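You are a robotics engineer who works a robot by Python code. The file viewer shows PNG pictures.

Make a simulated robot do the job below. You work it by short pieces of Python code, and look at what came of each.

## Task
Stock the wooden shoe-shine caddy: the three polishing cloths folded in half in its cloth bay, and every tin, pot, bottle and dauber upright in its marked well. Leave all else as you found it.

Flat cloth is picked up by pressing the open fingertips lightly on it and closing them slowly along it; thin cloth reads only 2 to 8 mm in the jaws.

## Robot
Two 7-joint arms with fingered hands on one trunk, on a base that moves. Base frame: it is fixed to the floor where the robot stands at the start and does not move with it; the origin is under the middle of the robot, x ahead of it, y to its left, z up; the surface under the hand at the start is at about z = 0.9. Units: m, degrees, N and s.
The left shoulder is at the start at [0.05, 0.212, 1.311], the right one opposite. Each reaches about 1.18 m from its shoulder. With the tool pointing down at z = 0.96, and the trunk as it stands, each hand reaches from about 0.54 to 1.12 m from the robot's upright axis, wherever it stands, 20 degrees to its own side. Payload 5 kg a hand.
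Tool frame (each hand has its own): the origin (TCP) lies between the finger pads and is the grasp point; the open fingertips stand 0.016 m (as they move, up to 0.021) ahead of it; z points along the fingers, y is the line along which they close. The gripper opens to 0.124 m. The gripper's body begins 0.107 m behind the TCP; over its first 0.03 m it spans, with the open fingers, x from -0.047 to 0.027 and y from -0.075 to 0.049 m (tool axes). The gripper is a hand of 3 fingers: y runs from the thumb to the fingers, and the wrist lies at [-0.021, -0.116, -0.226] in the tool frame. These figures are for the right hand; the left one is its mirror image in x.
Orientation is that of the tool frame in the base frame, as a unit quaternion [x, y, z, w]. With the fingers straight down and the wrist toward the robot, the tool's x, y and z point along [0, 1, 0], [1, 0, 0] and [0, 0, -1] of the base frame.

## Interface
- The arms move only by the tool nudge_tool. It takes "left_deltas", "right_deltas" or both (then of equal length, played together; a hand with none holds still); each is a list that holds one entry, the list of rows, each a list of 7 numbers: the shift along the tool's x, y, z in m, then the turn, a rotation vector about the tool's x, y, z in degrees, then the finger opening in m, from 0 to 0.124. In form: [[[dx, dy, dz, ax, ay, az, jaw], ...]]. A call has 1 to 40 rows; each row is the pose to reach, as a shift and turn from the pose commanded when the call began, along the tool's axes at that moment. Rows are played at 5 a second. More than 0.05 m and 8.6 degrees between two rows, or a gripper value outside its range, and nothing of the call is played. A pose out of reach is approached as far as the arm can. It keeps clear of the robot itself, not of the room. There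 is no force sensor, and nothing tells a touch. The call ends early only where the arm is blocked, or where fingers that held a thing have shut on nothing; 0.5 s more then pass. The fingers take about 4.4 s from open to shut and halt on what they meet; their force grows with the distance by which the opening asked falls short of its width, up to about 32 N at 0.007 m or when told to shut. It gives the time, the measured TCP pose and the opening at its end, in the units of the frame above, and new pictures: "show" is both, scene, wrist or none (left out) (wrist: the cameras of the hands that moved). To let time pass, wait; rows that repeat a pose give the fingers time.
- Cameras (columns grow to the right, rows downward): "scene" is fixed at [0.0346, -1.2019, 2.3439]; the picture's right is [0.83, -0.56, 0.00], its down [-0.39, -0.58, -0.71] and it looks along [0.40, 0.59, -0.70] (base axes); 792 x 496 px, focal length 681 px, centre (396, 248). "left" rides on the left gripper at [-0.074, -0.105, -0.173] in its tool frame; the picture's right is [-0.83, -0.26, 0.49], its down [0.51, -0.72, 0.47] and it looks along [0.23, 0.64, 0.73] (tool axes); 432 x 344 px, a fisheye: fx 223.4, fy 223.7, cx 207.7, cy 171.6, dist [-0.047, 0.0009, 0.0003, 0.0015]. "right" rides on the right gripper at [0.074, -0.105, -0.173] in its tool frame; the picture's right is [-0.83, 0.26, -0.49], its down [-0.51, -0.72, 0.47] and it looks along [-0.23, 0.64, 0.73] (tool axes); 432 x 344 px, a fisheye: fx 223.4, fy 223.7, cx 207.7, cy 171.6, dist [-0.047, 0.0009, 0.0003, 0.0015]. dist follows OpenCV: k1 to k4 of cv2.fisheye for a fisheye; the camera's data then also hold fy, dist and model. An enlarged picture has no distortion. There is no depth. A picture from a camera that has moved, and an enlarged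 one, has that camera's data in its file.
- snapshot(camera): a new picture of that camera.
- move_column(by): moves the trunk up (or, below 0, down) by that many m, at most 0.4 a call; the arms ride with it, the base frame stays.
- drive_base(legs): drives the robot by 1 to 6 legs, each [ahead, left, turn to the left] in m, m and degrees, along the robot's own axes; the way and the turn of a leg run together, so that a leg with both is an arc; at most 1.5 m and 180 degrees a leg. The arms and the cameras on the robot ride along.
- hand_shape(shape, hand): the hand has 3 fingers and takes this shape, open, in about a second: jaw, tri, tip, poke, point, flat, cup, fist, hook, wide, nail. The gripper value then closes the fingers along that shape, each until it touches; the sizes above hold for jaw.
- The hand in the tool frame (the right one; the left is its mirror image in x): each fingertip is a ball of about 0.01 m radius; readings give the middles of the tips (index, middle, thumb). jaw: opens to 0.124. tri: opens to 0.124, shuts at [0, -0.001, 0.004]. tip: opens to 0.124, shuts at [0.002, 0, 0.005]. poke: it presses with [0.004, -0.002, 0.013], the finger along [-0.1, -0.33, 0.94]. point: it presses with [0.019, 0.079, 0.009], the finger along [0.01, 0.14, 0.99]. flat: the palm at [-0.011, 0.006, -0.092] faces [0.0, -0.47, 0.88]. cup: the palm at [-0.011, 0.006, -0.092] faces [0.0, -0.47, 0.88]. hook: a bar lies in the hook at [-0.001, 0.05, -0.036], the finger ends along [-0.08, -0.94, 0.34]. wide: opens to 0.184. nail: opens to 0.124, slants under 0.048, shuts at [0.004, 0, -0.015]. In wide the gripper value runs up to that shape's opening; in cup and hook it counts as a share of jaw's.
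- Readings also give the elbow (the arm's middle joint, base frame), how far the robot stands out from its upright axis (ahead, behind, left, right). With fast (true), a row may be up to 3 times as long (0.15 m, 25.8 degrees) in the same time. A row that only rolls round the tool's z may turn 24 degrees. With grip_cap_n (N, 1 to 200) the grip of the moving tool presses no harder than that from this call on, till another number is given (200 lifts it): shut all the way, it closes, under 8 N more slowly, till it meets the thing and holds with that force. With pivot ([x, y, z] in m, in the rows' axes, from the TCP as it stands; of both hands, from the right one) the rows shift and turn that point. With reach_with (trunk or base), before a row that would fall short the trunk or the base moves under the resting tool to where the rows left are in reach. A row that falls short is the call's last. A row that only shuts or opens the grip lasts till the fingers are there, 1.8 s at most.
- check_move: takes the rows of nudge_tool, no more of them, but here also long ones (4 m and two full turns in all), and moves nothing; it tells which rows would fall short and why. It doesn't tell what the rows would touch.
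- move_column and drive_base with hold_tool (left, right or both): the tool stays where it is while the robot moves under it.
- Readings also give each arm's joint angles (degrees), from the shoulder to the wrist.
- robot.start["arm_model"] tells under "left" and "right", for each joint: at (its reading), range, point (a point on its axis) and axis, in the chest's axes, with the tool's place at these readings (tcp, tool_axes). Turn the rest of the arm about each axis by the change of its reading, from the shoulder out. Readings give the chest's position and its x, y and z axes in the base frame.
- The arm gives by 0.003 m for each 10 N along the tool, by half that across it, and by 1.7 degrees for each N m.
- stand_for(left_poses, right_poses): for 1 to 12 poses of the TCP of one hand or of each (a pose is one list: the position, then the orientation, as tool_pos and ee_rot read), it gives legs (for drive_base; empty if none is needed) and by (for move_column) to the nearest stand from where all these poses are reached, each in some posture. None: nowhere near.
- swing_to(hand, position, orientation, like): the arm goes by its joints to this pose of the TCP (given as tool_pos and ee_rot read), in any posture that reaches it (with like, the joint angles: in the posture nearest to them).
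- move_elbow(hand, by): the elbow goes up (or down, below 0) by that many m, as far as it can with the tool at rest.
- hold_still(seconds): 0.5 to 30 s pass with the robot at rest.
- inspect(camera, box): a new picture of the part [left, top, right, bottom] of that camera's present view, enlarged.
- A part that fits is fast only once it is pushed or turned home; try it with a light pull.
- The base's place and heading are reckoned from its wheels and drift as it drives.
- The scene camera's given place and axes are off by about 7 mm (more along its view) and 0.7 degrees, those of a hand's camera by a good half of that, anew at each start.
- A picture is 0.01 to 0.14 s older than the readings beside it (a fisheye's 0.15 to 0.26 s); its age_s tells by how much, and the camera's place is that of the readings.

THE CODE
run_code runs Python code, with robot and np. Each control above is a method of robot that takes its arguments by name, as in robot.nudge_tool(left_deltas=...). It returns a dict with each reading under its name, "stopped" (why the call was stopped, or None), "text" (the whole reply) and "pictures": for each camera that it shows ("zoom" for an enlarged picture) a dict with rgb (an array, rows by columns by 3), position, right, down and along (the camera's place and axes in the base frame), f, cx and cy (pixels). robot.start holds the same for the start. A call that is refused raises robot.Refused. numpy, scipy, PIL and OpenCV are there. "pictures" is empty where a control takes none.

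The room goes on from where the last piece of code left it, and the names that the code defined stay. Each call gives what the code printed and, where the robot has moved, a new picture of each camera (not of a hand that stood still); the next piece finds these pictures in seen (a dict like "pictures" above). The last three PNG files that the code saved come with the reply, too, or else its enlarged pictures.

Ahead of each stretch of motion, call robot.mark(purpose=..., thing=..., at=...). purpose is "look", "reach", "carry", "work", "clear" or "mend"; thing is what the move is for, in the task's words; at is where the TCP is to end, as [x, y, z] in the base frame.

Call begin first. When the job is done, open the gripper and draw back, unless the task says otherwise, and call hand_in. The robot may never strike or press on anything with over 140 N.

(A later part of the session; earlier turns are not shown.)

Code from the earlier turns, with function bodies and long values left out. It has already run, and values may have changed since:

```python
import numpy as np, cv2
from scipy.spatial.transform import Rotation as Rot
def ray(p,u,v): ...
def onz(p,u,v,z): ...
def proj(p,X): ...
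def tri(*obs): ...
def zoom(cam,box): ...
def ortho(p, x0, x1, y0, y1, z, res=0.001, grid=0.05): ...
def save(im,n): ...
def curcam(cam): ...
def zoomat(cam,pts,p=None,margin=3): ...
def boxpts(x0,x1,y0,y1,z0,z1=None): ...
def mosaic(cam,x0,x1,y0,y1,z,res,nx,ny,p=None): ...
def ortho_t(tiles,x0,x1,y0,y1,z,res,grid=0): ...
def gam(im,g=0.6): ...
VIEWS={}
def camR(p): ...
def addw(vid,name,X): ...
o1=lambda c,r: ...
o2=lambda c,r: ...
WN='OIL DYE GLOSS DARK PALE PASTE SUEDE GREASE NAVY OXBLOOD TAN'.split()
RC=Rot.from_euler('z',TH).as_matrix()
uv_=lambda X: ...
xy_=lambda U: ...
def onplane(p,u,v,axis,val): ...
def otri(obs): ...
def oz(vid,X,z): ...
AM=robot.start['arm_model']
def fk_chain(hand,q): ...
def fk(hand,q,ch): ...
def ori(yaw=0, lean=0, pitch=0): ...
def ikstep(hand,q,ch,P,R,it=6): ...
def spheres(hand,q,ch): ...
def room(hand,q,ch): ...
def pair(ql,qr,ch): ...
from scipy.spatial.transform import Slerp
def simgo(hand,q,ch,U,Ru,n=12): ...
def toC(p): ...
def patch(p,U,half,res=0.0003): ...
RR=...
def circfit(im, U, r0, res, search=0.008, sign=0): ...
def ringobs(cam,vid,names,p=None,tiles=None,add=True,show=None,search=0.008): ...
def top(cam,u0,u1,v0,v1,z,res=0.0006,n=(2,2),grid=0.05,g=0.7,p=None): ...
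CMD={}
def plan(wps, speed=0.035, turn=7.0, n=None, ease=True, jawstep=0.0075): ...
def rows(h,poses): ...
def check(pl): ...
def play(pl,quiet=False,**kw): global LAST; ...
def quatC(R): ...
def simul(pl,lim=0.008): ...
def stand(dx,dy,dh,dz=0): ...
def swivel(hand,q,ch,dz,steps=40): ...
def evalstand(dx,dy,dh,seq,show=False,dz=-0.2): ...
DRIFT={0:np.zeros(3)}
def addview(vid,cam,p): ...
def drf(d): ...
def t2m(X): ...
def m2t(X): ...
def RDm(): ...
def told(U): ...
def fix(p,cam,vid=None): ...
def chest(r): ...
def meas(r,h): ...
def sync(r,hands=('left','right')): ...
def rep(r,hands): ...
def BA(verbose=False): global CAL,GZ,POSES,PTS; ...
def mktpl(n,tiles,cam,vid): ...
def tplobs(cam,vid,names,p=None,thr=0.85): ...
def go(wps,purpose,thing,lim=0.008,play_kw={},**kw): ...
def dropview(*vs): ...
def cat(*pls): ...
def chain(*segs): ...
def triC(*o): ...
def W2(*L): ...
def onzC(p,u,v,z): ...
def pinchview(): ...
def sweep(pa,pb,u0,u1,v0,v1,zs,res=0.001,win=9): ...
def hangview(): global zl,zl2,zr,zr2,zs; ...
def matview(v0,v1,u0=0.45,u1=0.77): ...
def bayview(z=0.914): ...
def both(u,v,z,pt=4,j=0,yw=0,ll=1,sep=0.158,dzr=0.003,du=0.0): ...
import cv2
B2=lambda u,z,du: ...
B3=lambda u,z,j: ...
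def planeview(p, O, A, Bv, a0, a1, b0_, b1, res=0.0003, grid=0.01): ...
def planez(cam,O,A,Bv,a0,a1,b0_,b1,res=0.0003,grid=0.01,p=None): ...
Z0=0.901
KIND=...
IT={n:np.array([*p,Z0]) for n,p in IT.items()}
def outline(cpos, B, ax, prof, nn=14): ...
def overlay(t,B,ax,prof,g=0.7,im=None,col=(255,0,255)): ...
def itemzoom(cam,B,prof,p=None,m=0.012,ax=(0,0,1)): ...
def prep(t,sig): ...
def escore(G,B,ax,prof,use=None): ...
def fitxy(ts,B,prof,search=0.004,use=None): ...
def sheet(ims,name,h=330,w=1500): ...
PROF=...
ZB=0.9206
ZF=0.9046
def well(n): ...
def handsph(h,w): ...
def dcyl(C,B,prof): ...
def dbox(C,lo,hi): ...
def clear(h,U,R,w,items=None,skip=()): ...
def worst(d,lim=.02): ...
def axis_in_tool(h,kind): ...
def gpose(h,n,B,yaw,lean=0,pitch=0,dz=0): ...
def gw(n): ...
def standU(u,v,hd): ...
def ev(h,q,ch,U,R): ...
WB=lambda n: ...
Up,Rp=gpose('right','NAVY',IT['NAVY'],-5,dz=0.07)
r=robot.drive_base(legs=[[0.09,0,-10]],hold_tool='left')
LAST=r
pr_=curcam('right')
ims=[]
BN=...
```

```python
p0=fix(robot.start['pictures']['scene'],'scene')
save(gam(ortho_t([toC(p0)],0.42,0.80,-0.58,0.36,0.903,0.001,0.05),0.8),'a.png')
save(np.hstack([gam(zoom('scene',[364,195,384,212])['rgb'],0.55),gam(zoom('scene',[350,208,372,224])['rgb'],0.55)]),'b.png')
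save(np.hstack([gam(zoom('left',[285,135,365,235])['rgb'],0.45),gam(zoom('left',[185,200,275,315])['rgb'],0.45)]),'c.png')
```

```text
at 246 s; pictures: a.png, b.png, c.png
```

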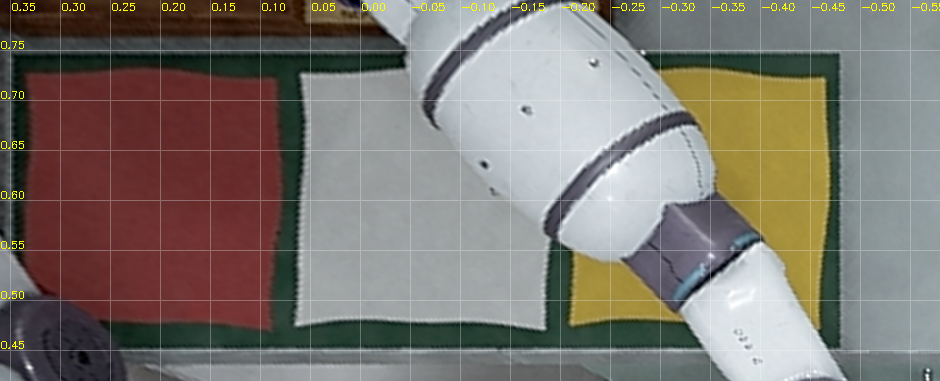

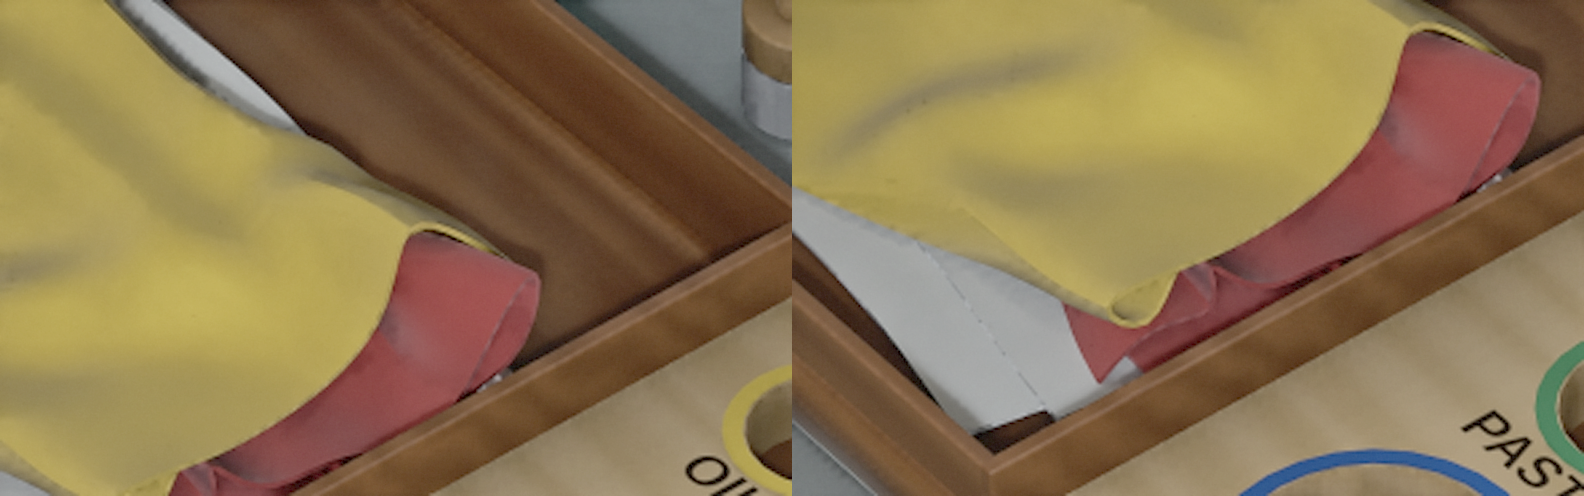

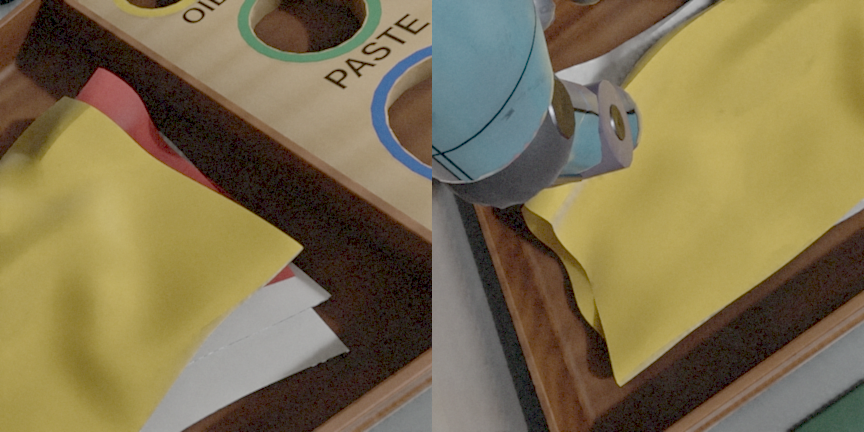

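```python
DZ={'right':0.003,'left':0.0}
IT['NAVY']=BN; IT['GREASE']=np.array([0.8706,-0.5036,Z0])
NAME={n:n+' '+KIND[n] for n in KIND}
def plclear(pl,h,skip=(),held=None,lim=0.003):
    # hand (and held item) against the things on the counter
    w={}
    for i,(U,R,j) in enumerate(pl[h]):
        jj=max(j,gw(held)) if held else j
        d=clear(h,U-[0,0,DZ[h]],R,jj,skip=list(skip)+([held] if held else []))
        if held:
            B=U+R@HELD['b']; ax=R@HELD['a']; pr=PROF[KIND[held]]
            for m,Bm in IT.items():
                if m!=held:
                    dv=B[2]-(Bm[2]+PROF[KIND[m]][-1][2]); dh=np.linalg.norm((B-Bm)[:2])-pr[0][0]-PROF[KIND[m]][0][0]; d['i_'+m]=(round(float(max(dv,dh)),4),'item')
            for k,lo,hi in (('i_block',(.76,-.262),(.972,.04)),('i_bay',(.76,.034),(.972,.34))):
                dh=np.linalg.norm(np.maximum(np.maximum(np.array(lo)-B[:2],B[:2]-hi),0))-pr[0][0]; dv=B[2]-(ZB if k=='i_block' else .936)
                if not(k=='i_block' and np.linalg.norm((B-well(held))[:2])<0.004): d[k]=(round(float(max(dv,dh)),4),'item')
            d['i_wall']=(round(float(1.06-B[0]-pr[0][0]),4),'item')
        for k,v in d.items():
            if k not in w or v[0]<w[k][0]: w[k]=(*v,i)
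    print('  near:',sorted([(v[0],k,v[1],v[2]) for k,v in w.items() if v[0]<0.015]))
    return all(v[0]>=lim for v in w.values())
def simarm(pl):
    # arm clearance only; the fine hand model covers the hand
    global spheres
    s0=spheres
    def s1(hand,q,ch):
        C,r,n=s0(hand,q,ch); return C,r,n
    ch=chest(LAST); q={h:LAST[h+'_joint angles'] for h in ('left','right')}; w={}
    for i in range(len(next(iter(pl.values())))):
        for h,p in pl.items():
            q[h],e=ikstep(h,q[h],ch,xy_(p[i][0]),RC@p[i][1]); rg=np.array(AM[h]['range']); mg=np.minimum(q[h]-rg[:,0],rg[:,1]-q[h])
            C,r,n=s0(h,q[h],ch); k=[j for j,x in enumerate(n) if x not in ('hand','cam')]; C=C[k];r=r[k];n=[n[j] for j in k]
            d={'side':0.353-C[:,1]-r,'back':1.06-C[:,0]-r,'cab':np.hypot(np.maximum(0.72-C[:,0],0),np.maximum(1.46-C[:,2],0))-r,'top':np.hypot(np.maximum(0.445-C[:,0],0),np.maximum(C[:,2]-0.9,0))-r}
            for k,v in [(k,(round(float(v.min()),3),n[v.argmin()])) for k,v in d.items()]+[('err',(-round(float(e),3),'')),('lim',(round(float(mg.min()),1),'j%d'%(mg.argmin()+1)))]:
                if (h[0],k) not in w or v[0]<w[h[0],k][0]: w[h[0],k]=(*v,i)
        v=pair(q['left'],q['right'],ch)
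        if 'pair' not in w or v[0]<w['pair'][0]: w['pair']=(*v,i)
    print('  rows',i+1,{k:v for k,v in w.items() if v[0]<{'err':0,'lim':12}.get(k[1],0.05)},{h:np.round(q[h]).tolist() for h in pl})
    return all(v[0]>={'err':-0.001,'lim':3}.get(k[1],0.012) for k,v in w.items())
def tipcentre(h,r):
    T=np.array(r[h+'_fingertips']); A=2*(T[1:,:2]-T[0,:2]); b=(T[1:,:2]**2).sum(1)-(T[0,:2]**2).sum(); c=np.linalg.solve(A,b)
    return c.round(4),round(float(np.linalg.norm(T[0,:2]-c)-.01),4)
def pick(h,n,yaw,lean=0,cap=10,open_=0.014,speed=0.02,pre=()):
    U,R=gpose(h,n,IT[n],yaw,lean,dz=DZ[h]); w=gw(n)+open_
    pl=plan({h:list(pre)+[(U+[0,0,0.03],R,w),(U,R,w)]},speed=speed)
    if not (simarm(pl)&plclear(pl,h,skip=[n])): print('NOT PLAYED'); return
    robot.mark(purpose='reach',thing=NAME[n],at=told(U)); r=play(pl,quiet=True)
    if r['stopped']: return
    r=play({h:[(U,R,0.0)]*2},grip_cap_n=cap); print('centre',tipcentre(h,r),'expected',axis_in_tool(h,KIND[n]).round(4),round(gw(n),4)); return r
r=pick('right','NAVY',-5,open_=0.016)
pr_=curcam('right'); t=itemzoom('right',IT['NAVY'],PROF['tin'],pr_,0.02); B,s=fitxy([t],IT['NAVY'],PROF['tin'],0.004); print(B.round(4),s)
P,R=meas(LAST,'right'); print('in tool',(R.T@(B-P)).round(4))
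im=overlay(t,B,(0,0,1),PROF['tin'])
tc=toC(t)
for x in LAST['right_fingertips']:
    X=P+R@x; c=proj(tc,X)[0]; cv2.circle(im,(int(c[0]),int(c[1])),int(0.01*t['f']/np.linalg.norm(X-tc['position'])),(0,255,0),1)
save(cv2.resize(im,None,fx=2,fy=2,interpolation=cv2.INTER_CUBIC),'a.png')
```

```text
rows 6 {} {'right': [98.0, 38.0, -93.0, 94.0, -136.0, 68.0, -105.0]}
  near: [(0.0137, 'top', 'tip', 5)]
t 249.4 chest [0.1193, -0.2412, 1.3183]
right U [ 0.8961 -0.3339  0.9332] err mm [0.4 0.1 0.5] deg [ 0.1 -0.1  0.1] w 0.0456 q [98.3, 38.1, -92.3, 93.7, -135.7, 68.0, -105.1] elbow [ 0.53  -0.705  1.231]
   tips [[0.0085, 0.0318, 0.0045], [-0.0167, 0.0312, 0.0046], [-0.0003, -0.035, 0.0036]] z [0.9188, 0.9186, 0.9195]
centre (array([-0.0033, -0.0006]), 0.0245) expected [-0.0035  0.001   0.0042] 0.0492
[ 0.8945 -0.3373  0.901 ] 0.6680337661489343
in tool [-0.0035 -0.0013  0.0322]
at 249 s; pictures: scene, right, a.png
```

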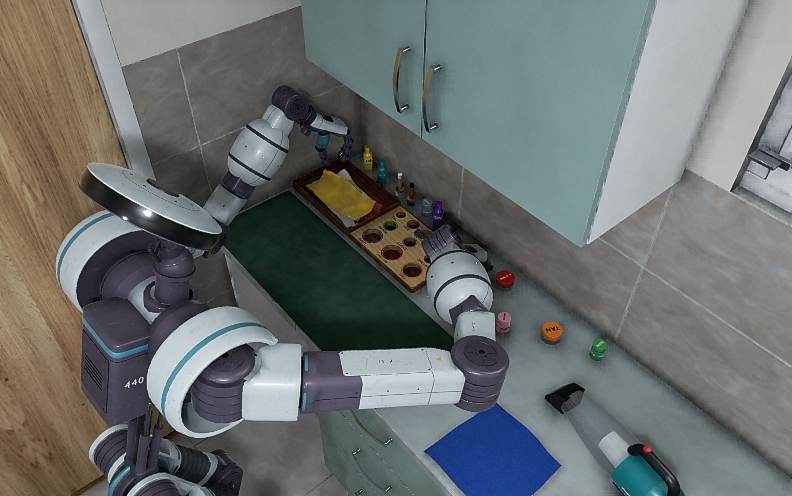

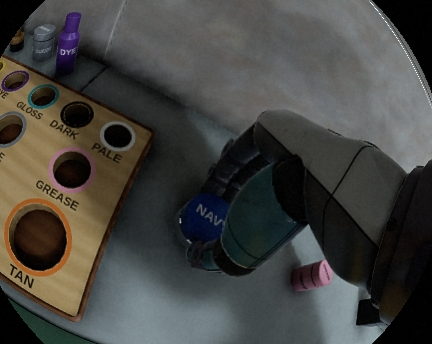

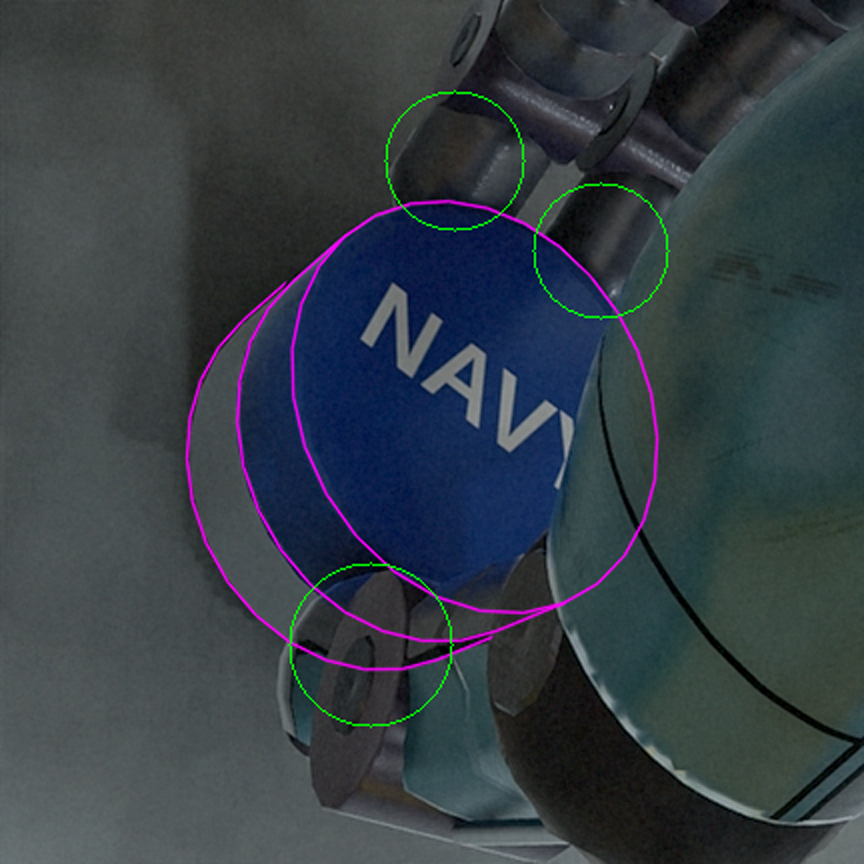

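```python
HELD={}
def sethold(h,n,B,ax=(0,0,1)):
    P,R=meas(LAST,h); HELD.clear(); HELD.update(h=h,n=n,b=R.T@(np.array(B)-P),a=R.T@np.array(ax,float))
def upright(yaw,h):
    # tool orientation with the given yaw that stands the held thing upright
    R0=ori(yaw); a=R0@HELD['a']; v=np.cross(a,[0,0,1]); s=np.linalg.norm(v)
    return Rot.from_rotvec(v/max(s,1e-9)*np.arctan2(s,a[2])).as_matrix()@R0
def tpose(B,R): return np.array(B)-R@HELD['b']
def carry(yaw,vias,hover=0.005,speed=0.035,turn=7.0,other=None,lift=0.02):
    h,n=HELD['h'],HELD['n']; P0,R0,_=CMD[h]; R1=upright(yaw,h); Bt=np.array([*well(n)[:2],ZB+hover]); B0=P0+R0@HELD['b']
    pts=[B0+[0,0,lift]]+[np.array(v) for v in vias]+[Bt+[0,0,0.012],Bt]
    s=np.r_[0,np.cumsum(np.linalg.norm(np.diff(np.array(pts[:-1])[:,:2],axis=0),axis=1))]; s=np.r_[s/s[-1],1]; sl=Slerp([0,1],Rot.from_matrix([R0,R1]))
    wp={h:[(tpose(p,sl(t).as_matrix()),sl(t).as_matrix(),0.0) for p,t in zip(pts,s)]}
    pl=plan(wp,speed=speed,turn=turn)
    if not (simarm(pl)&plclear(pl,h,held=n)): print('NOT PLAYED'); return
    robot.mark(purpose='carry',thing=NAME[n],at=told(pl[h][-1][0]-[0,0,hover+0.014])); return play(pl)
def gauge(cam,p=None,show=True,use=None,search=0.003,names=None,g=0.6):
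    # offset of the held thing's foot from its well, both as this camera sees them
    h,n=HELD['h'],HELD['n']; P,R=meas(LAST,h); B=P+R@HELD['b']; pr=PROF[KIND[n]]; p=p or curcam(cam)
    names=names or [m for m in WN if m!=n and np.linalg.norm(well(m)-well(n))<0.12 and m not in PLACED]
    o=ringobs(cam,'tmp',names,p=p,add=False,search=0.003)
    d=np.array([(o[m][0]-well(m))[:2] for m in o]); dW=np.median(d,0) if len(d) else np.zeros(2)
    t=itemzoom(cam,B,pr,p,0.012); Bf,s=fitxy([t],B,pr,search,use)
    W=well(n)+[*dW,0]; im=overlay(t,Bf,(0,0,1),pr,g); tc=toC(t); th=np.linspace(0,2*np.pi,60)
    cv2.polylines(im,[np.round(proj(tc,W+RR[n]*np.c_[np.cos(th),np.sin(th),0*th])*16).astype(np.int32)],False,(0,255,0),1,cv2.LINE_AA,4)
    print(cam,'ring shift',(dW*1000).round(1),'item vs expected',((Bf-B)*1000).round(1)[:2],round(s,2),'foot minus well mm',((Bf-W)*1000).round(1))
    return (Bf-W)[:2],im
PLACED=[]
sethold('right','NAVY',[0.8948,-0.3372,Z0])
r=carry(0,[[0.875,-0.28,0.94],[0.825,-0.08,0.944]])
e1,a=gauge('right'); e2,b=gauge('left'); sheet([a,b],'a.png',h=650)
```

```text
rows 14 {} {'right': [100.0, 8.0, -92.0, 85.0, -137.0, 81.0, -94.0]}
  near: []
t 252.7 chest [0.1194, -0.241, 1.3183]
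right U [ 0.8148 -0.0114  0.9583] err mm [1.  0.7 0.5] deg [ 0.2 -0.  -0.1] w 0.0456 q [99.8, 7.8, -92.7, 84.9, -136.7, 80.7, -93.8] elbow [ 0.597 -0.463  1.227]
   tips [[0.0076, 0.0323, 0.0051], [-0.0165, 0.0296, 0.0052], [-0.0003, -0.035, 0.0036]] z [0.9433, 0.9431, 0.9446]
PASTE [0.1 1.6] 0.0234 0.89 | SUEDE [-1.4 -1.3] 0.0239 0.18 | OXBLOOD [0.6 2.6] 0.0327 0.88 | 
right ring shift [0.1 1.6] item vs expected [-0.2 -0.6] 0.69 foot minus well mm [ 0.6 -1.5  5.2]
PASTE [1.9 0.7] 0.0235 1.09 | SUEDE [1.6 0.8] 0.023 0.52 | OXBLOOD [2.  0.3] 0.0323 0.87 | 
left ring shift [1.9 0.7] item vs expected [ 0.8 -2. ] 0.75 foot minus well mm [-0.1 -2.   5.2]
at 253 s; pictures: scene, right, a.png
```

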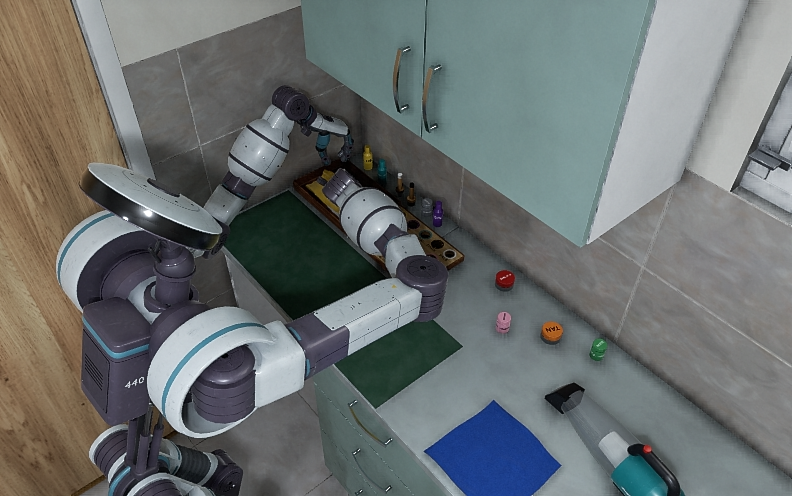

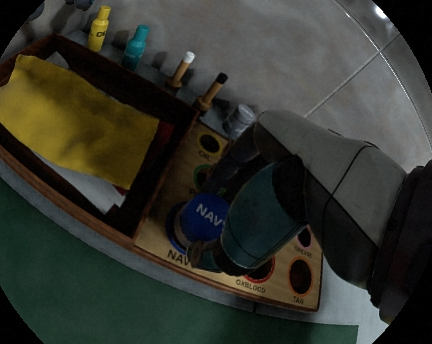

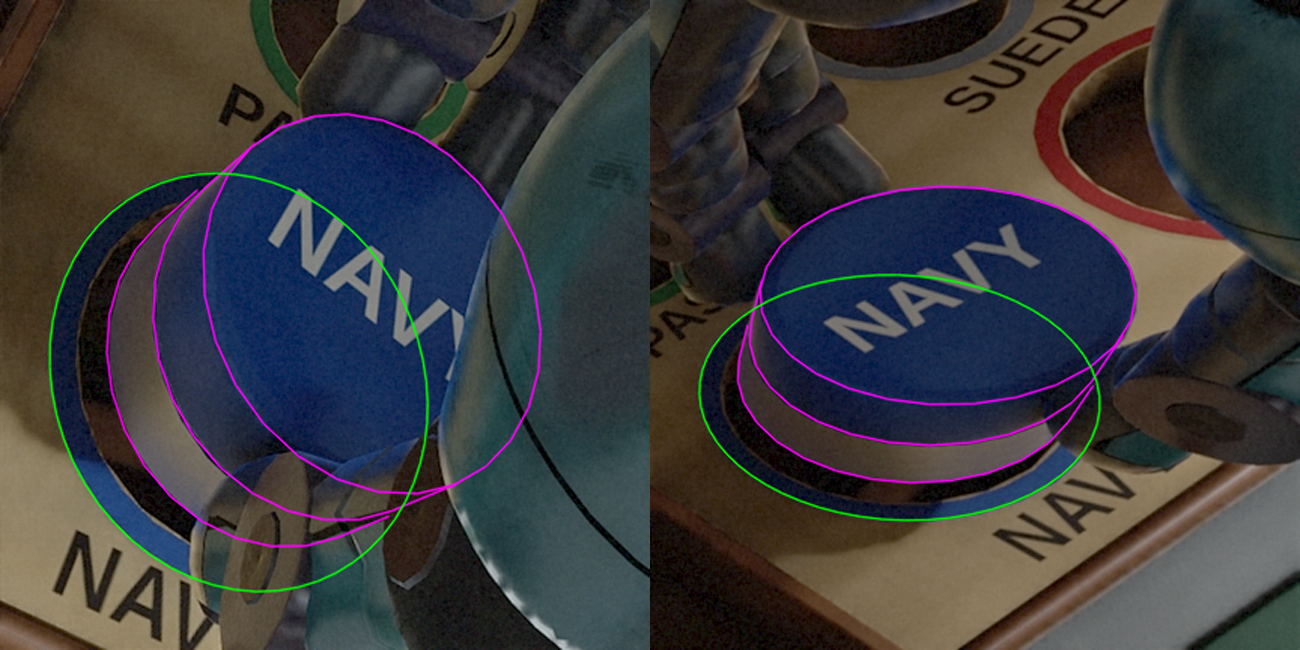

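```python
def gauge(cam,p=None,use=None,search=0.003,g=0.6,names=None):
    h,n=HELD['h'],HELD['n']; p=p or curcam(cam); P,R=meas(LAST,h); B=P+R@HELD['b']; pr=PROF[KIND[n]]
    names=names or [m for m in WN if np.linalg.norm(well(m)-well(n))<0.12]
    o=ringobs(cam,'tmp',names,p=p,add=False,search=0.004)
    ok=[m for m in o if abs(o[m][1]-RR[m]-.0001)<.0004 and o[m][2]>.45]
    d=np.array([(o[m][0]-well(m))[:2] for m in ok]); dW=np.median(d,0) if len(d) else np.zeros(2)
    t=itemzoom(cam,B,pr,p,0.012); Bf,s=fitxy([t],B,pr,search,use)
    W=well(n)+[*dW,0]; im=overlay(t,Bf,(0,0,1),pr,g); tc=toC(t); th=np.linspace(0,2*np.pi,60)
    cv2.polylines(im,[np.round(proj(tc,W+RR[n]*np.c_[np.cos(th),np.sin(th),0*th])*16).astype(np.int32)],False,(0,255,0),1,cv2.LINE_AA,4)
    print(cam,'ring shift',(dW*1000).round(1),len(ok),'item vs expected',((Bf-B)*1000).round(1)[:2],round(s,2),'foot minus well mm',((Bf-W)*1000).round(1))
    return (Bf-W)[:2],im
r=robot.snapshot(camera='right'); print(list(r.keys()))
e1,a=gauge('right'); e2,b=gauge('left'); sheet([a,b],'a.png',h=650)
```

```text
['stopped', 'text', 'taken', 'pictures']
PASTE [-0.   0.8] 0.024 0.89 | SUEDE [-2.9 -2.5] 0.0236 0.2 | NAVY [0.5 1.5] 0.0323 0.91 | OXBLOOD [-0.4  1.5] 0.0315 0.88 | 
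right ring shift [0.5 1.5] 1 item vs expected [-0.2 -0.6] 0.68 foot minus well mm [ 0.3 -1.3  5.2]
PASTE [2.  0.9] 0.0233 1.1 | SUEDE [1.2 0.7] 0.0229 0.55 | NAVY [2.  0.8] 0.0324 0.95 | OXBLOOD [3.  1.3] 0.0312 0.88 | 
left ring shift [2.  0.9] 2 item vs expected [ 0.6 -1.9] 0.76 foot minus well mm [-0.3 -1.9  5.2]
at 253 s; pictures: a.png
```

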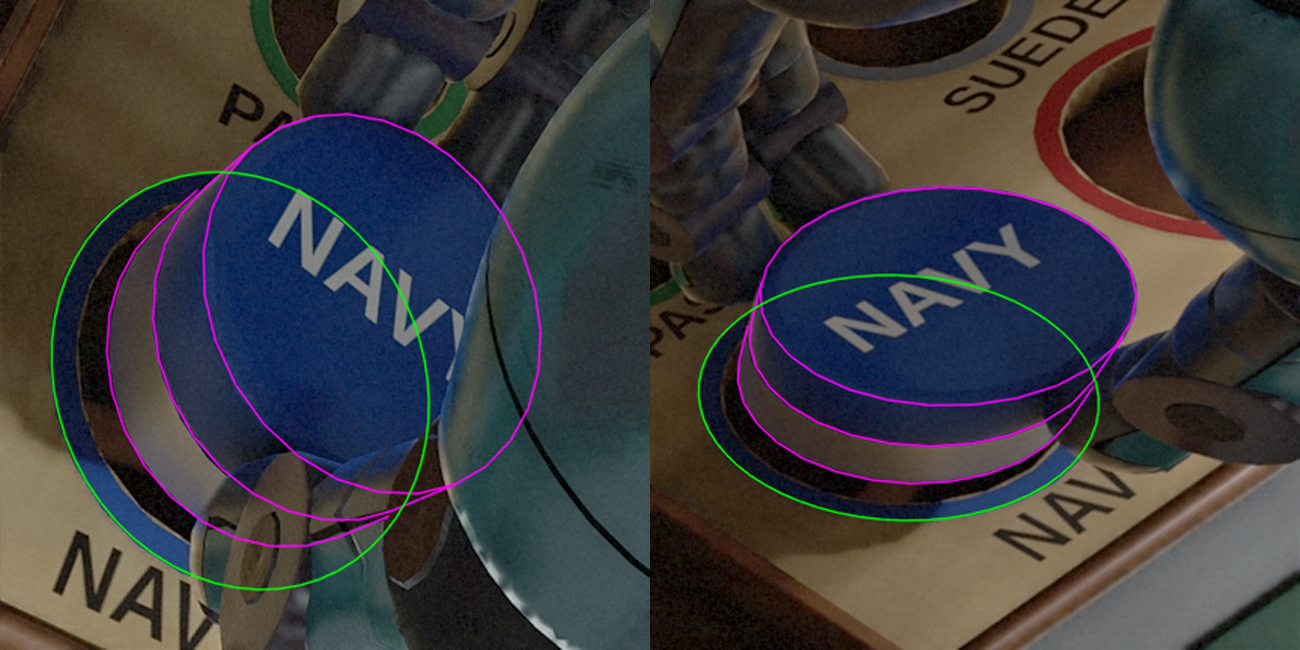

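```python
def lower(e,depth,speed=0.004,keep=0.5):
    # e: measured foot-minus-well offset (m); depth: foot below the block's top
    h,n=HELD['h'],HELD['n']; P,R=meas(LAST,h); Pc,Rc,_=CMD[h]; B=P+R@HELD['b']
    Bc=Pc+Rc@HELD['b']; lag=B-Bc
    Bt=np.array([*(B[:2]-np.array(e)-keep*lag[:2]),ZB-depth-keep*lag[2]]); U=Bt-Rc@HELD['b']
    wp=[(U,Rc,0.0)]
    if Bc[2]>ZB+0.003: wp=[(U+[0,0,depth+0.002],Rc,0.0)]+wp
    pl=plan({h:wp},speed=speed)
    robot.mark(purpose='carry',thing=NAME[n],at=told(U)); return play(pl)
r=lower([-0.0001,-0.0011],0.005)
e1,a=gauge('right'); e2,b=gauge('left'); sheet([a,b],'a.png',h=650)
```

```text
t 253.9 chest [0.1192, -0.2412, 1.3182]
right U [ 0.8146 -0.0104  0.9473] err mm [ 0.2  0.2 -0.3] deg [ 0.2 -0.1 -0.1] w 0.0456 q [99.2, 7.5, -93.2, 84.3, -137.2, 80.1, -93.5] elbow [ 0.595 -0.461  1.221]
   tips [[0.0076, 0.0323, 0.0051], [-0.0165, 0.0296, 0.0052], [-0.0003, -0.035, 0.0036]] z [0.9323, 0.9321, 0.9336]
PASTE [-2.1  2.3] 0.0229 0.85 | SUEDE [2.7 1.3] 0.0235 0.32 | NAVY [-1.1  1.9] 0.0321 0.83 | OXBLOOD [-1.4  2.4] 0.0318 0.94 | 
right ring shift [-1.1  1.9] 1 item vs expected [ 0.  -0.4] 0.67 foot minus well mm [ 2.  -0.5 -5.8]
PASTE [1.7 0.6] 0.0231 0.96 | SUEDE [1.3 0.5] 0.0232 0.4 | NAVY [1.4 0. ] 0.0324 0.87 | OXBLOOD [2.1 0.3] 0.0319 0.73 | 
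left ring shift [1.5 0.3] 2 item vs expected [ 1.5 -3. ] 0.61 foot minus well mm [ 0.8 -1.5 -5.8]
at 254 s; pictures: scene, right, a.png
```

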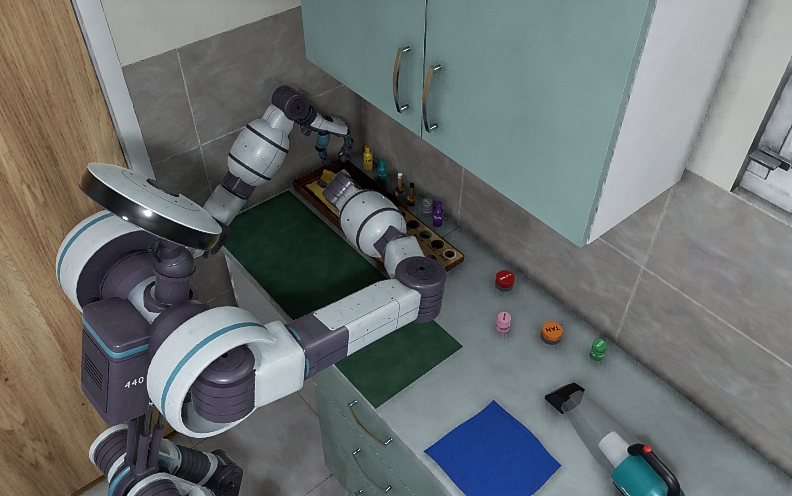

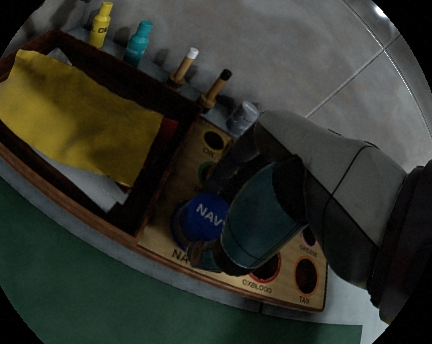

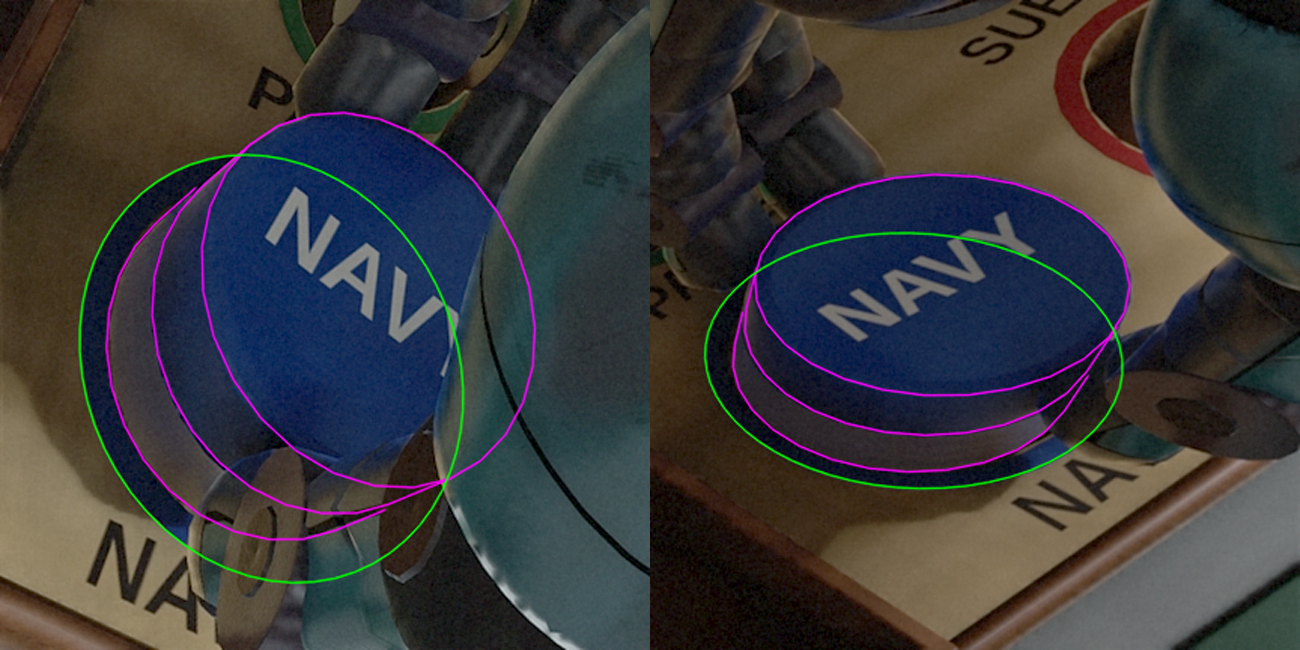

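```python
def soft(pl,k=2):
    # ease the end of a path out over k more short rows
    out={}
    for h,p in pl.items():
        a=p[-2] if len(p)>1 else tuple(CMD[h]); b=p[-1]; sl=Slerp([0,1],Rot.from_matrix([a[1],b[1]]))
        out[h]=p[:-1]+[(a[0]+(b[0]-a[0])*t,sl(t).as_matrix(),a[2]+(b[2]-a[2])*1.0) for t in ([.75,.96,1] if k==2 else [.92,1])]
    return out
def lower(e,depth,speed=0.004,keep=0.5,k=1):
    h,n=HELD['h'],HELD['n']; P,R=meas(LAST,h); Pc,Rc,_=CMD[h]; B=P+R@HELD['b']
    Bc=Pc+Rc@HELD['b']; lag=B-Bc
    Bt=np.array([*(B[:2]-np.array(e)-keep*lag[:2]),ZB-depth]); U=Bt-Rc@HELD['b']
    wp=[(U,Rc,0.0)]
    if Bc[2]>ZB+0.003 and depth>0: wp=[(U+[0,0,depth+0.002],Rc,0.0)]+wp
    pl=soft(plan({h:wp},speed=speed),k)
    robot.mark(purpose='carry',thing=NAME[n],at=told(U)); return play(pl)
r=lower([0,0.0003],0.013,keep=1)
print({c:p['age_s'] for c,p in [('r',curcam('right')),('l',curcam('left'))]})
e1,a=gauge('right'); e2,b=gauge('left'); sheet([a,b],'a.png',h=650)
```

```text
t 255.0 chest [0.1192, -0.2412, 1.3183]
right U [ 0.8148 -0.0105  0.9401] err mm [0.4 0.4 0.3] deg [ 0.2 -0.1 -0.1] w 0.0456 q [98.8, 7.4, -93.5, 84.0, -137.6, 79.6, -93.4] elbow [ 0.595 -0.461  1.218]
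   tips [[0.0076, 0.0323, 0.0051], [-0.0165, 0.0296, 0.0052], [-0.0003, -0.035, 0.0036]] z [0.9251, 0.9249, 0.9264]
{'r': 0.184, 'l': 0.211}
PASTE [-0.8  1.1] 0.0237 0.72 | SUEDE [ 3.3 -2.3] 0.0239 0.26 | NAVY [-0.2  1.4] 0.0324 0.8 | OXBLOOD [-0.3  2.3] 0.0322 0.97 | 
right ring shift [-0.3  1.4] 3 item vs expected [-0.1  0. ] 0.69 foot minus well mm [  1.2   0.3 -13. ]
PASTE [1.5 0. ] 0.0234 0.95 | SUEDE [-2.4  1.8] 0.0239 0.22 | NAVY [ 1.8 -0.3] 0.0326 0.75 | OXBLOOD [2.2 1.1] 0.0312 0.79 | 
left ring shift [ 1.6 -0.2] 2 item vs expected [ 0.9 -2.3] 0.6 foot minus well mm [  0.3  -0.4 -13. ]
at 255 s; pictures: scene, right, a.png
```

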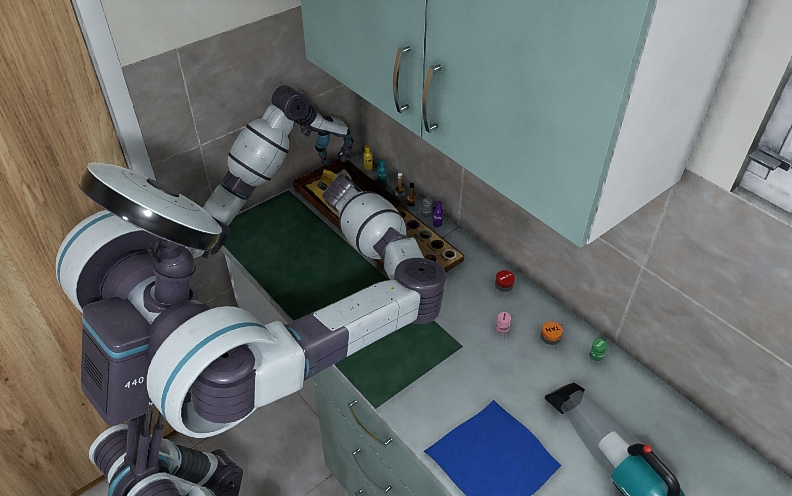

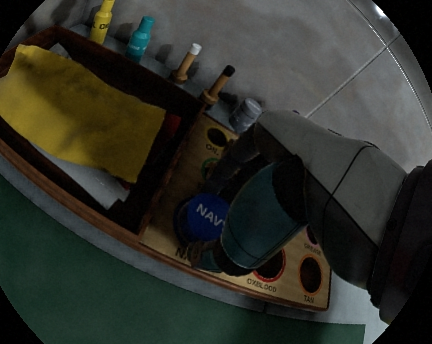

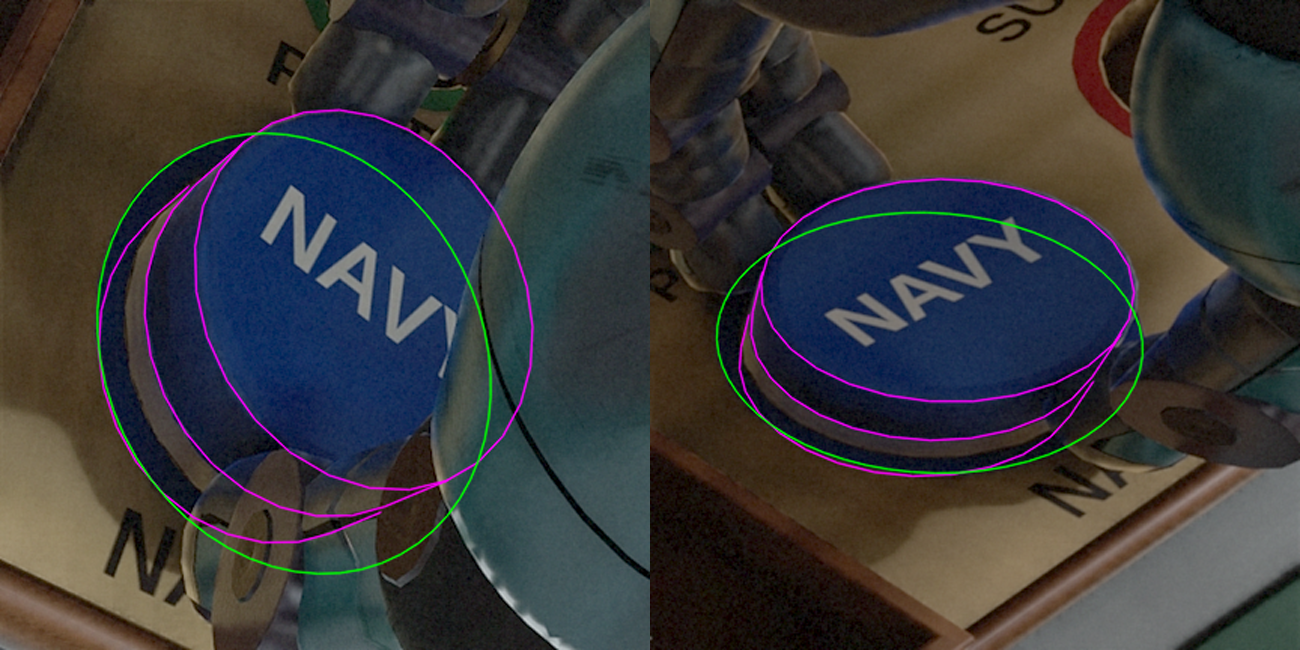

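```python
def release_to(nxt=None,yaw=0,lean=0,vias=(),down=0.0,up=0.03,hover=0.05,open_=0.012,speed=0.04,turn=7.0,end=None,other=None,nopen=0.014):
    h,n=HELD['h'],HELD['n']; Pc,Rc,_=CMD[h]; w=gw(n)+open_; U=Pc-[0,0,down]
    keep=IT[n].copy(); IT[n]=np.array([*well(n)[:2],ZF])
    p1={h:([(U,Rc,0.0)] if down else [])+[(U,Rc,w)]}
    if nxt: Un,Rn=gpose(h,nxt,IT[nxt],yaw,lean,dz=DZ[h]+hover); wn=gw(nxt)+nopen
    else: Un,Rn,wn=end
    pts=[U+[0,0,up]]+[np.array(v) for v in vias]+[np.array(Un)]
    s=np.r_[0,np.cumsum(np.linalg.norm(np.diff(np.array(pts)[:,:2],axis=0),axis=1))]; s=s/max(s[-1],1e-9); sl=Slerp([0,1],Rot.from_matrix([Rc,Rn]))
    wp={h:[(p,sl(t).as_matrix(),w+(wn-w)*t) for p,t in zip(pts,s)]}
    c0=list(CMD[h]); CMD[h]=[U,Rc,w]; p2=soft(plan(wp,speed=speed,turn=turn,jawstep=0.0054),1); CMD[h]=c0
    if other:
        h2='left' if h=='right' else 'right'; p2[h2]=plan({h2:other},n=len(p2[h]))[h2]
    k=sum(1 for x in p2[h] if np.linalg.norm((x[0]-U)[:2])<0.004)
    ok=simarm(p2)&plclear({h:p1[h]+p2[h][:k]},h,skip=[n],lim=-0.004)&plclear({h:p2[h][k:]},h)
    if not ok: IT[n]=keep; print('NOT PLAYED'); return
    robot.mark(purpose='clear',thing=NAME[n],at=told(U+[0,0,up])); r=play(p1,quiet=True); PLACED.append(n); HELD.clear()
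    print('opened',r[h+'_width'],'err',((meas(r,h)[0]-U)*1000).round(1))
    if r[h+'_width']<w-0.005: r=play({h:[(U,Rc,w)]},quiet=True); print('opened',r[h+'_width'])
    robot.mark(purpose='reach' if nxt else 'clear',thing=NAME[nxt or n],at=told(Un)); return play(p2)
def remeasure(cam,n,search=0.004):
    t=itemzoom(cam,IT[n],PROF[KIND[n]]); B,s=fitxy([t],IT[n],PROF[KIND[n]],search); print(cam,n,B.round(4),((B-IT[n])*1000).round(1),round(s,2)); return B,overlay(t,B,(0,0,1),PROF[KIND[n]],0.6)
r=release_to('OXBLOOD',-58,vias=[[0.86,-0.17,0.995]],down=0.003,nopen=0.012)
B,a=remeasure('right','OXBLOOD'); _,b=remeasure('scene','NAVY'); _,c=remeasure('left','NAVY'); sheet([a,b,c],'a.png',h=420)
```

```text
rows 16 {} {'right': [101.0, 24.0, -88.0, 66.0, -133.0, 95.0, -77.0]}
  near: [(-0.0023, 'block', 'tip', 0)]
  near: []
opened 0.0629 err [1.8 0.3 1. ]
t 260.4 chest [0.1188, -0.2415, 1.3192]
right U [ 0.9937 -0.3934  0.9818] err mm [ 0.3  0.2 -0.9] deg [0.2 0.2 0.1] w 0.0622 q [100.8, 23.9, -87.4, 65.7, -132.7, 94.5, -76.7] elbow [ 0.58  -0.596  1.245]
   tips [[0.0095, 0.0399, 0.0049], [-0.016, 0.04, 0.0051], [-0.0001, -0.0424, 0.0035]] z [0.9667, 0.9665, 0.9685]
right OXBLOOD [ 0.9898 -0.3956  0.901 ] [-1.1  0.7  0. ] 0.86
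scene NAVY [ 0.8137 -0.0131  0.9046] [1.  2.4 0. ] 0.86
left NAVY [ 0.8139 -0.0168  0.9046] [ 1.2 -1.3  0. ] 0.83
at 260 s; pictures: scene, right, a.png
```

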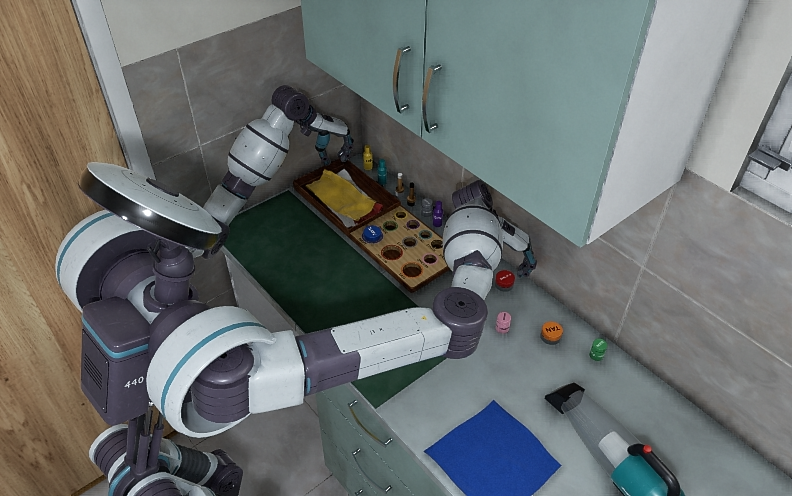

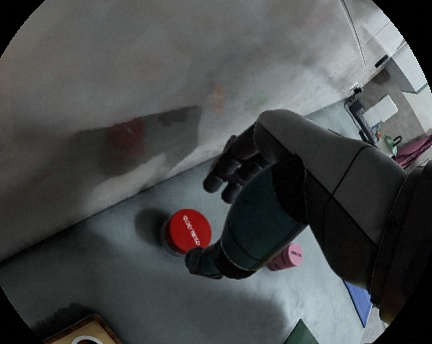

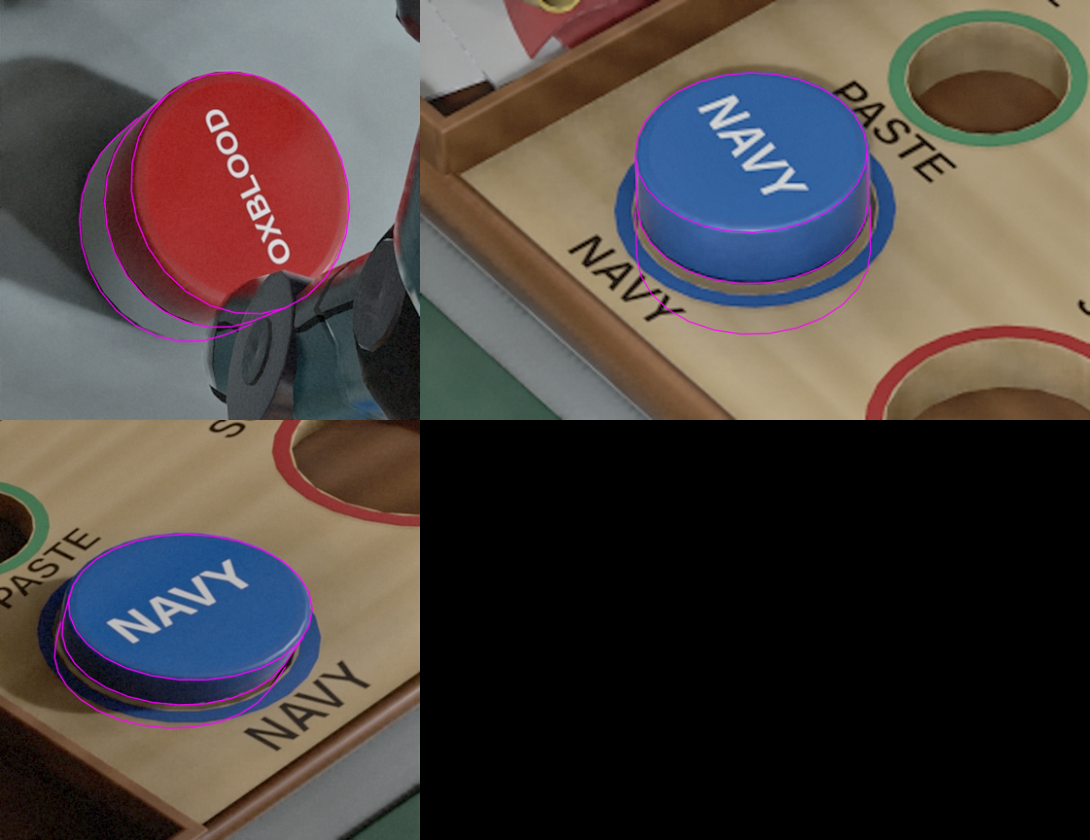

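```python
def carry(yaw,vias,hover=0.004,speed=0.035,turn=7.0,lift=0.02,over=0.012,off=(0,0),turnfrom=0):
    h,n=HELD['h'],HELD['n']; P0,R0,_=CMD[h]; R1=upright(yaw,h); Bt=np.array([*(well(n)[:2]+off),ZB+hover]); B0=P0+R0@HELD['b']
    pts=[B0+[0,0,lift]]+[np.array(v) for v in vias]+[Bt+[0,0,over],Bt]
    s=np.r_[0,np.cumsum(np.linalg.norm(np.diff(np.array(pts[:-1])[:,:2],axis=0),axis=1))]; s=np.clip(s-s[turnfrom],0,None); s=np.r_[s/s[-1],1]; sl=Slerp([0,1],Rot.from_matrix([R0,R1]))
    wp={h:[(tpose(p,sl(t).as_matrix()),sl(t).as_matrix(),0.0) for p,t in zip(pts,s)]}
    pl=soft(plan(wp,speed=speed,turn=turn),2)
    if not (simarm(pl)&plclear(pl,h,held=n,lim=0.002)): print('NOT PLAYED'); return
    robot.mark(purpose='carry',thing=NAME[n],at=told(pl[h][-1][0]-[0,0,hover+0.015])); return play(pl)
def grab(h,n,yaw,lean=0,**kw):
    r=pick(h,n,yaw,lean,**kw)
    if r is None or r['stopped']: return None
    B,im=remeasure(h,n); sethold(h,n,B); print('in tool',HELD['b'].round(4)); return im
IT['OXBLOOD']=np.array([0.9898,-0.3958,Z0])
a=grab('right','OXBLOOD',-58,open_=0.012)
if a is not None and abs(LAST['right_width']-0.0456)<0.003:
    r=carry(-15,[[0.945,-0.33,0.945],[0.85,-0.18,0.948]])
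    e1,b=gauge('right'); e2,c=gauge('left'); sheet([a,b,c],'a.png',h=490)
```

```text
rows 5 {} {'right': [98.0, 23.0, -89.0, 64.0, -134.0, 92.0, -75.0]}
  near: [(0.0137, 'top', 'tip', 4)]
t 263.2 chest [0.1189, -0.2413, 1.3192]
right U [ 0.9928 -0.3926  0.9326] err mm [ 0.6  0.5 -0.1] deg [0.1 0.  0.1] w 0.0463 q [98.0, 23.1, -88.7, 63.9, -134.1, 91.3, -75.2] elbow [ 0.578 -0.59   1.222]
   tips [[0.0087, 0.0316, 0.0053], [-0.0152, 0.0327, 0.0048], [-0.0005, -0.0347, 0.0032]] z [0.9172, 0.9177, 0.9195]
centre (array([-0.0047, -0.0003]), 0.0246) expected [-0.0035  0.001   0.0042] 0.0492
right OXBLOOD [ 0.9888 -0.3939  0.901 ] [-1.   1.9  0. ] 0.72
in tool [-0.0041 -0.0009  0.0316]
  rows 16 {} {'right': [99.0, 15.0, -92.0, 91.0, -137.0, 90.0, -82.0]}
  near: []
t 266.6 chest [0.1193, -0.2411, 1.3177]
right U [ 0.8143 -0.103   0.9564] err mm [-0.4  0.4  0.2] deg [0.1 0.  0.2] w 0.0461 q [99.4, 15.0, -92.2, 91.7, -136.9, 89.6, -82.6] elbow [ 0.593 -0.524  1.224]
   tips [[0.0087, 0.0316, 0.0053], [-0.0152, 0.0312, 0.0045], [-0.0005, -0.0347, 0.0032]] z [0.941, 0.9418, 0.9433]
PASTE [-2.6  1. ] 0.0232 1.65 | SUEDE [-2.8  1.7] 0.0234 0.84 | GREASE [ 1.4 -1.5] 0.0238 0.3 | NAVY [-1.7  1.1] 0.0321 1.38 | OXBLOOD [-1.9  1.8] 0.0323 0.99 | TAN [-1.7  2.9] 0.0322 0.4 | 
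right ring shift [-2.3  1.4] 4 item vs expected [0.2 0.5] 0.66 foot minus well mm [ 2.1 -0.4  3.9]
PASTE [1.3 0.2] 0.0234 1.61 | SUEDE [1.4 0.1] 0.0235 1.07 | GREASE [4.2 3.9] 0.0233 0.59 | NAVY [1.4 0.2] 0.0324 1.21 | OXBLOOD [1.5 0.2] 0.0323 0.89 | TAN [-2.7 -0.9] 0.0312 0.52 | 
left ring shift [1.4 0.2] 5 item vs expected [ 3.1 -2.5] 0.71 foot minus well mm [ 1.3 -2.1  3.9]
at 267 s; pictures: scene, right, a.png
```

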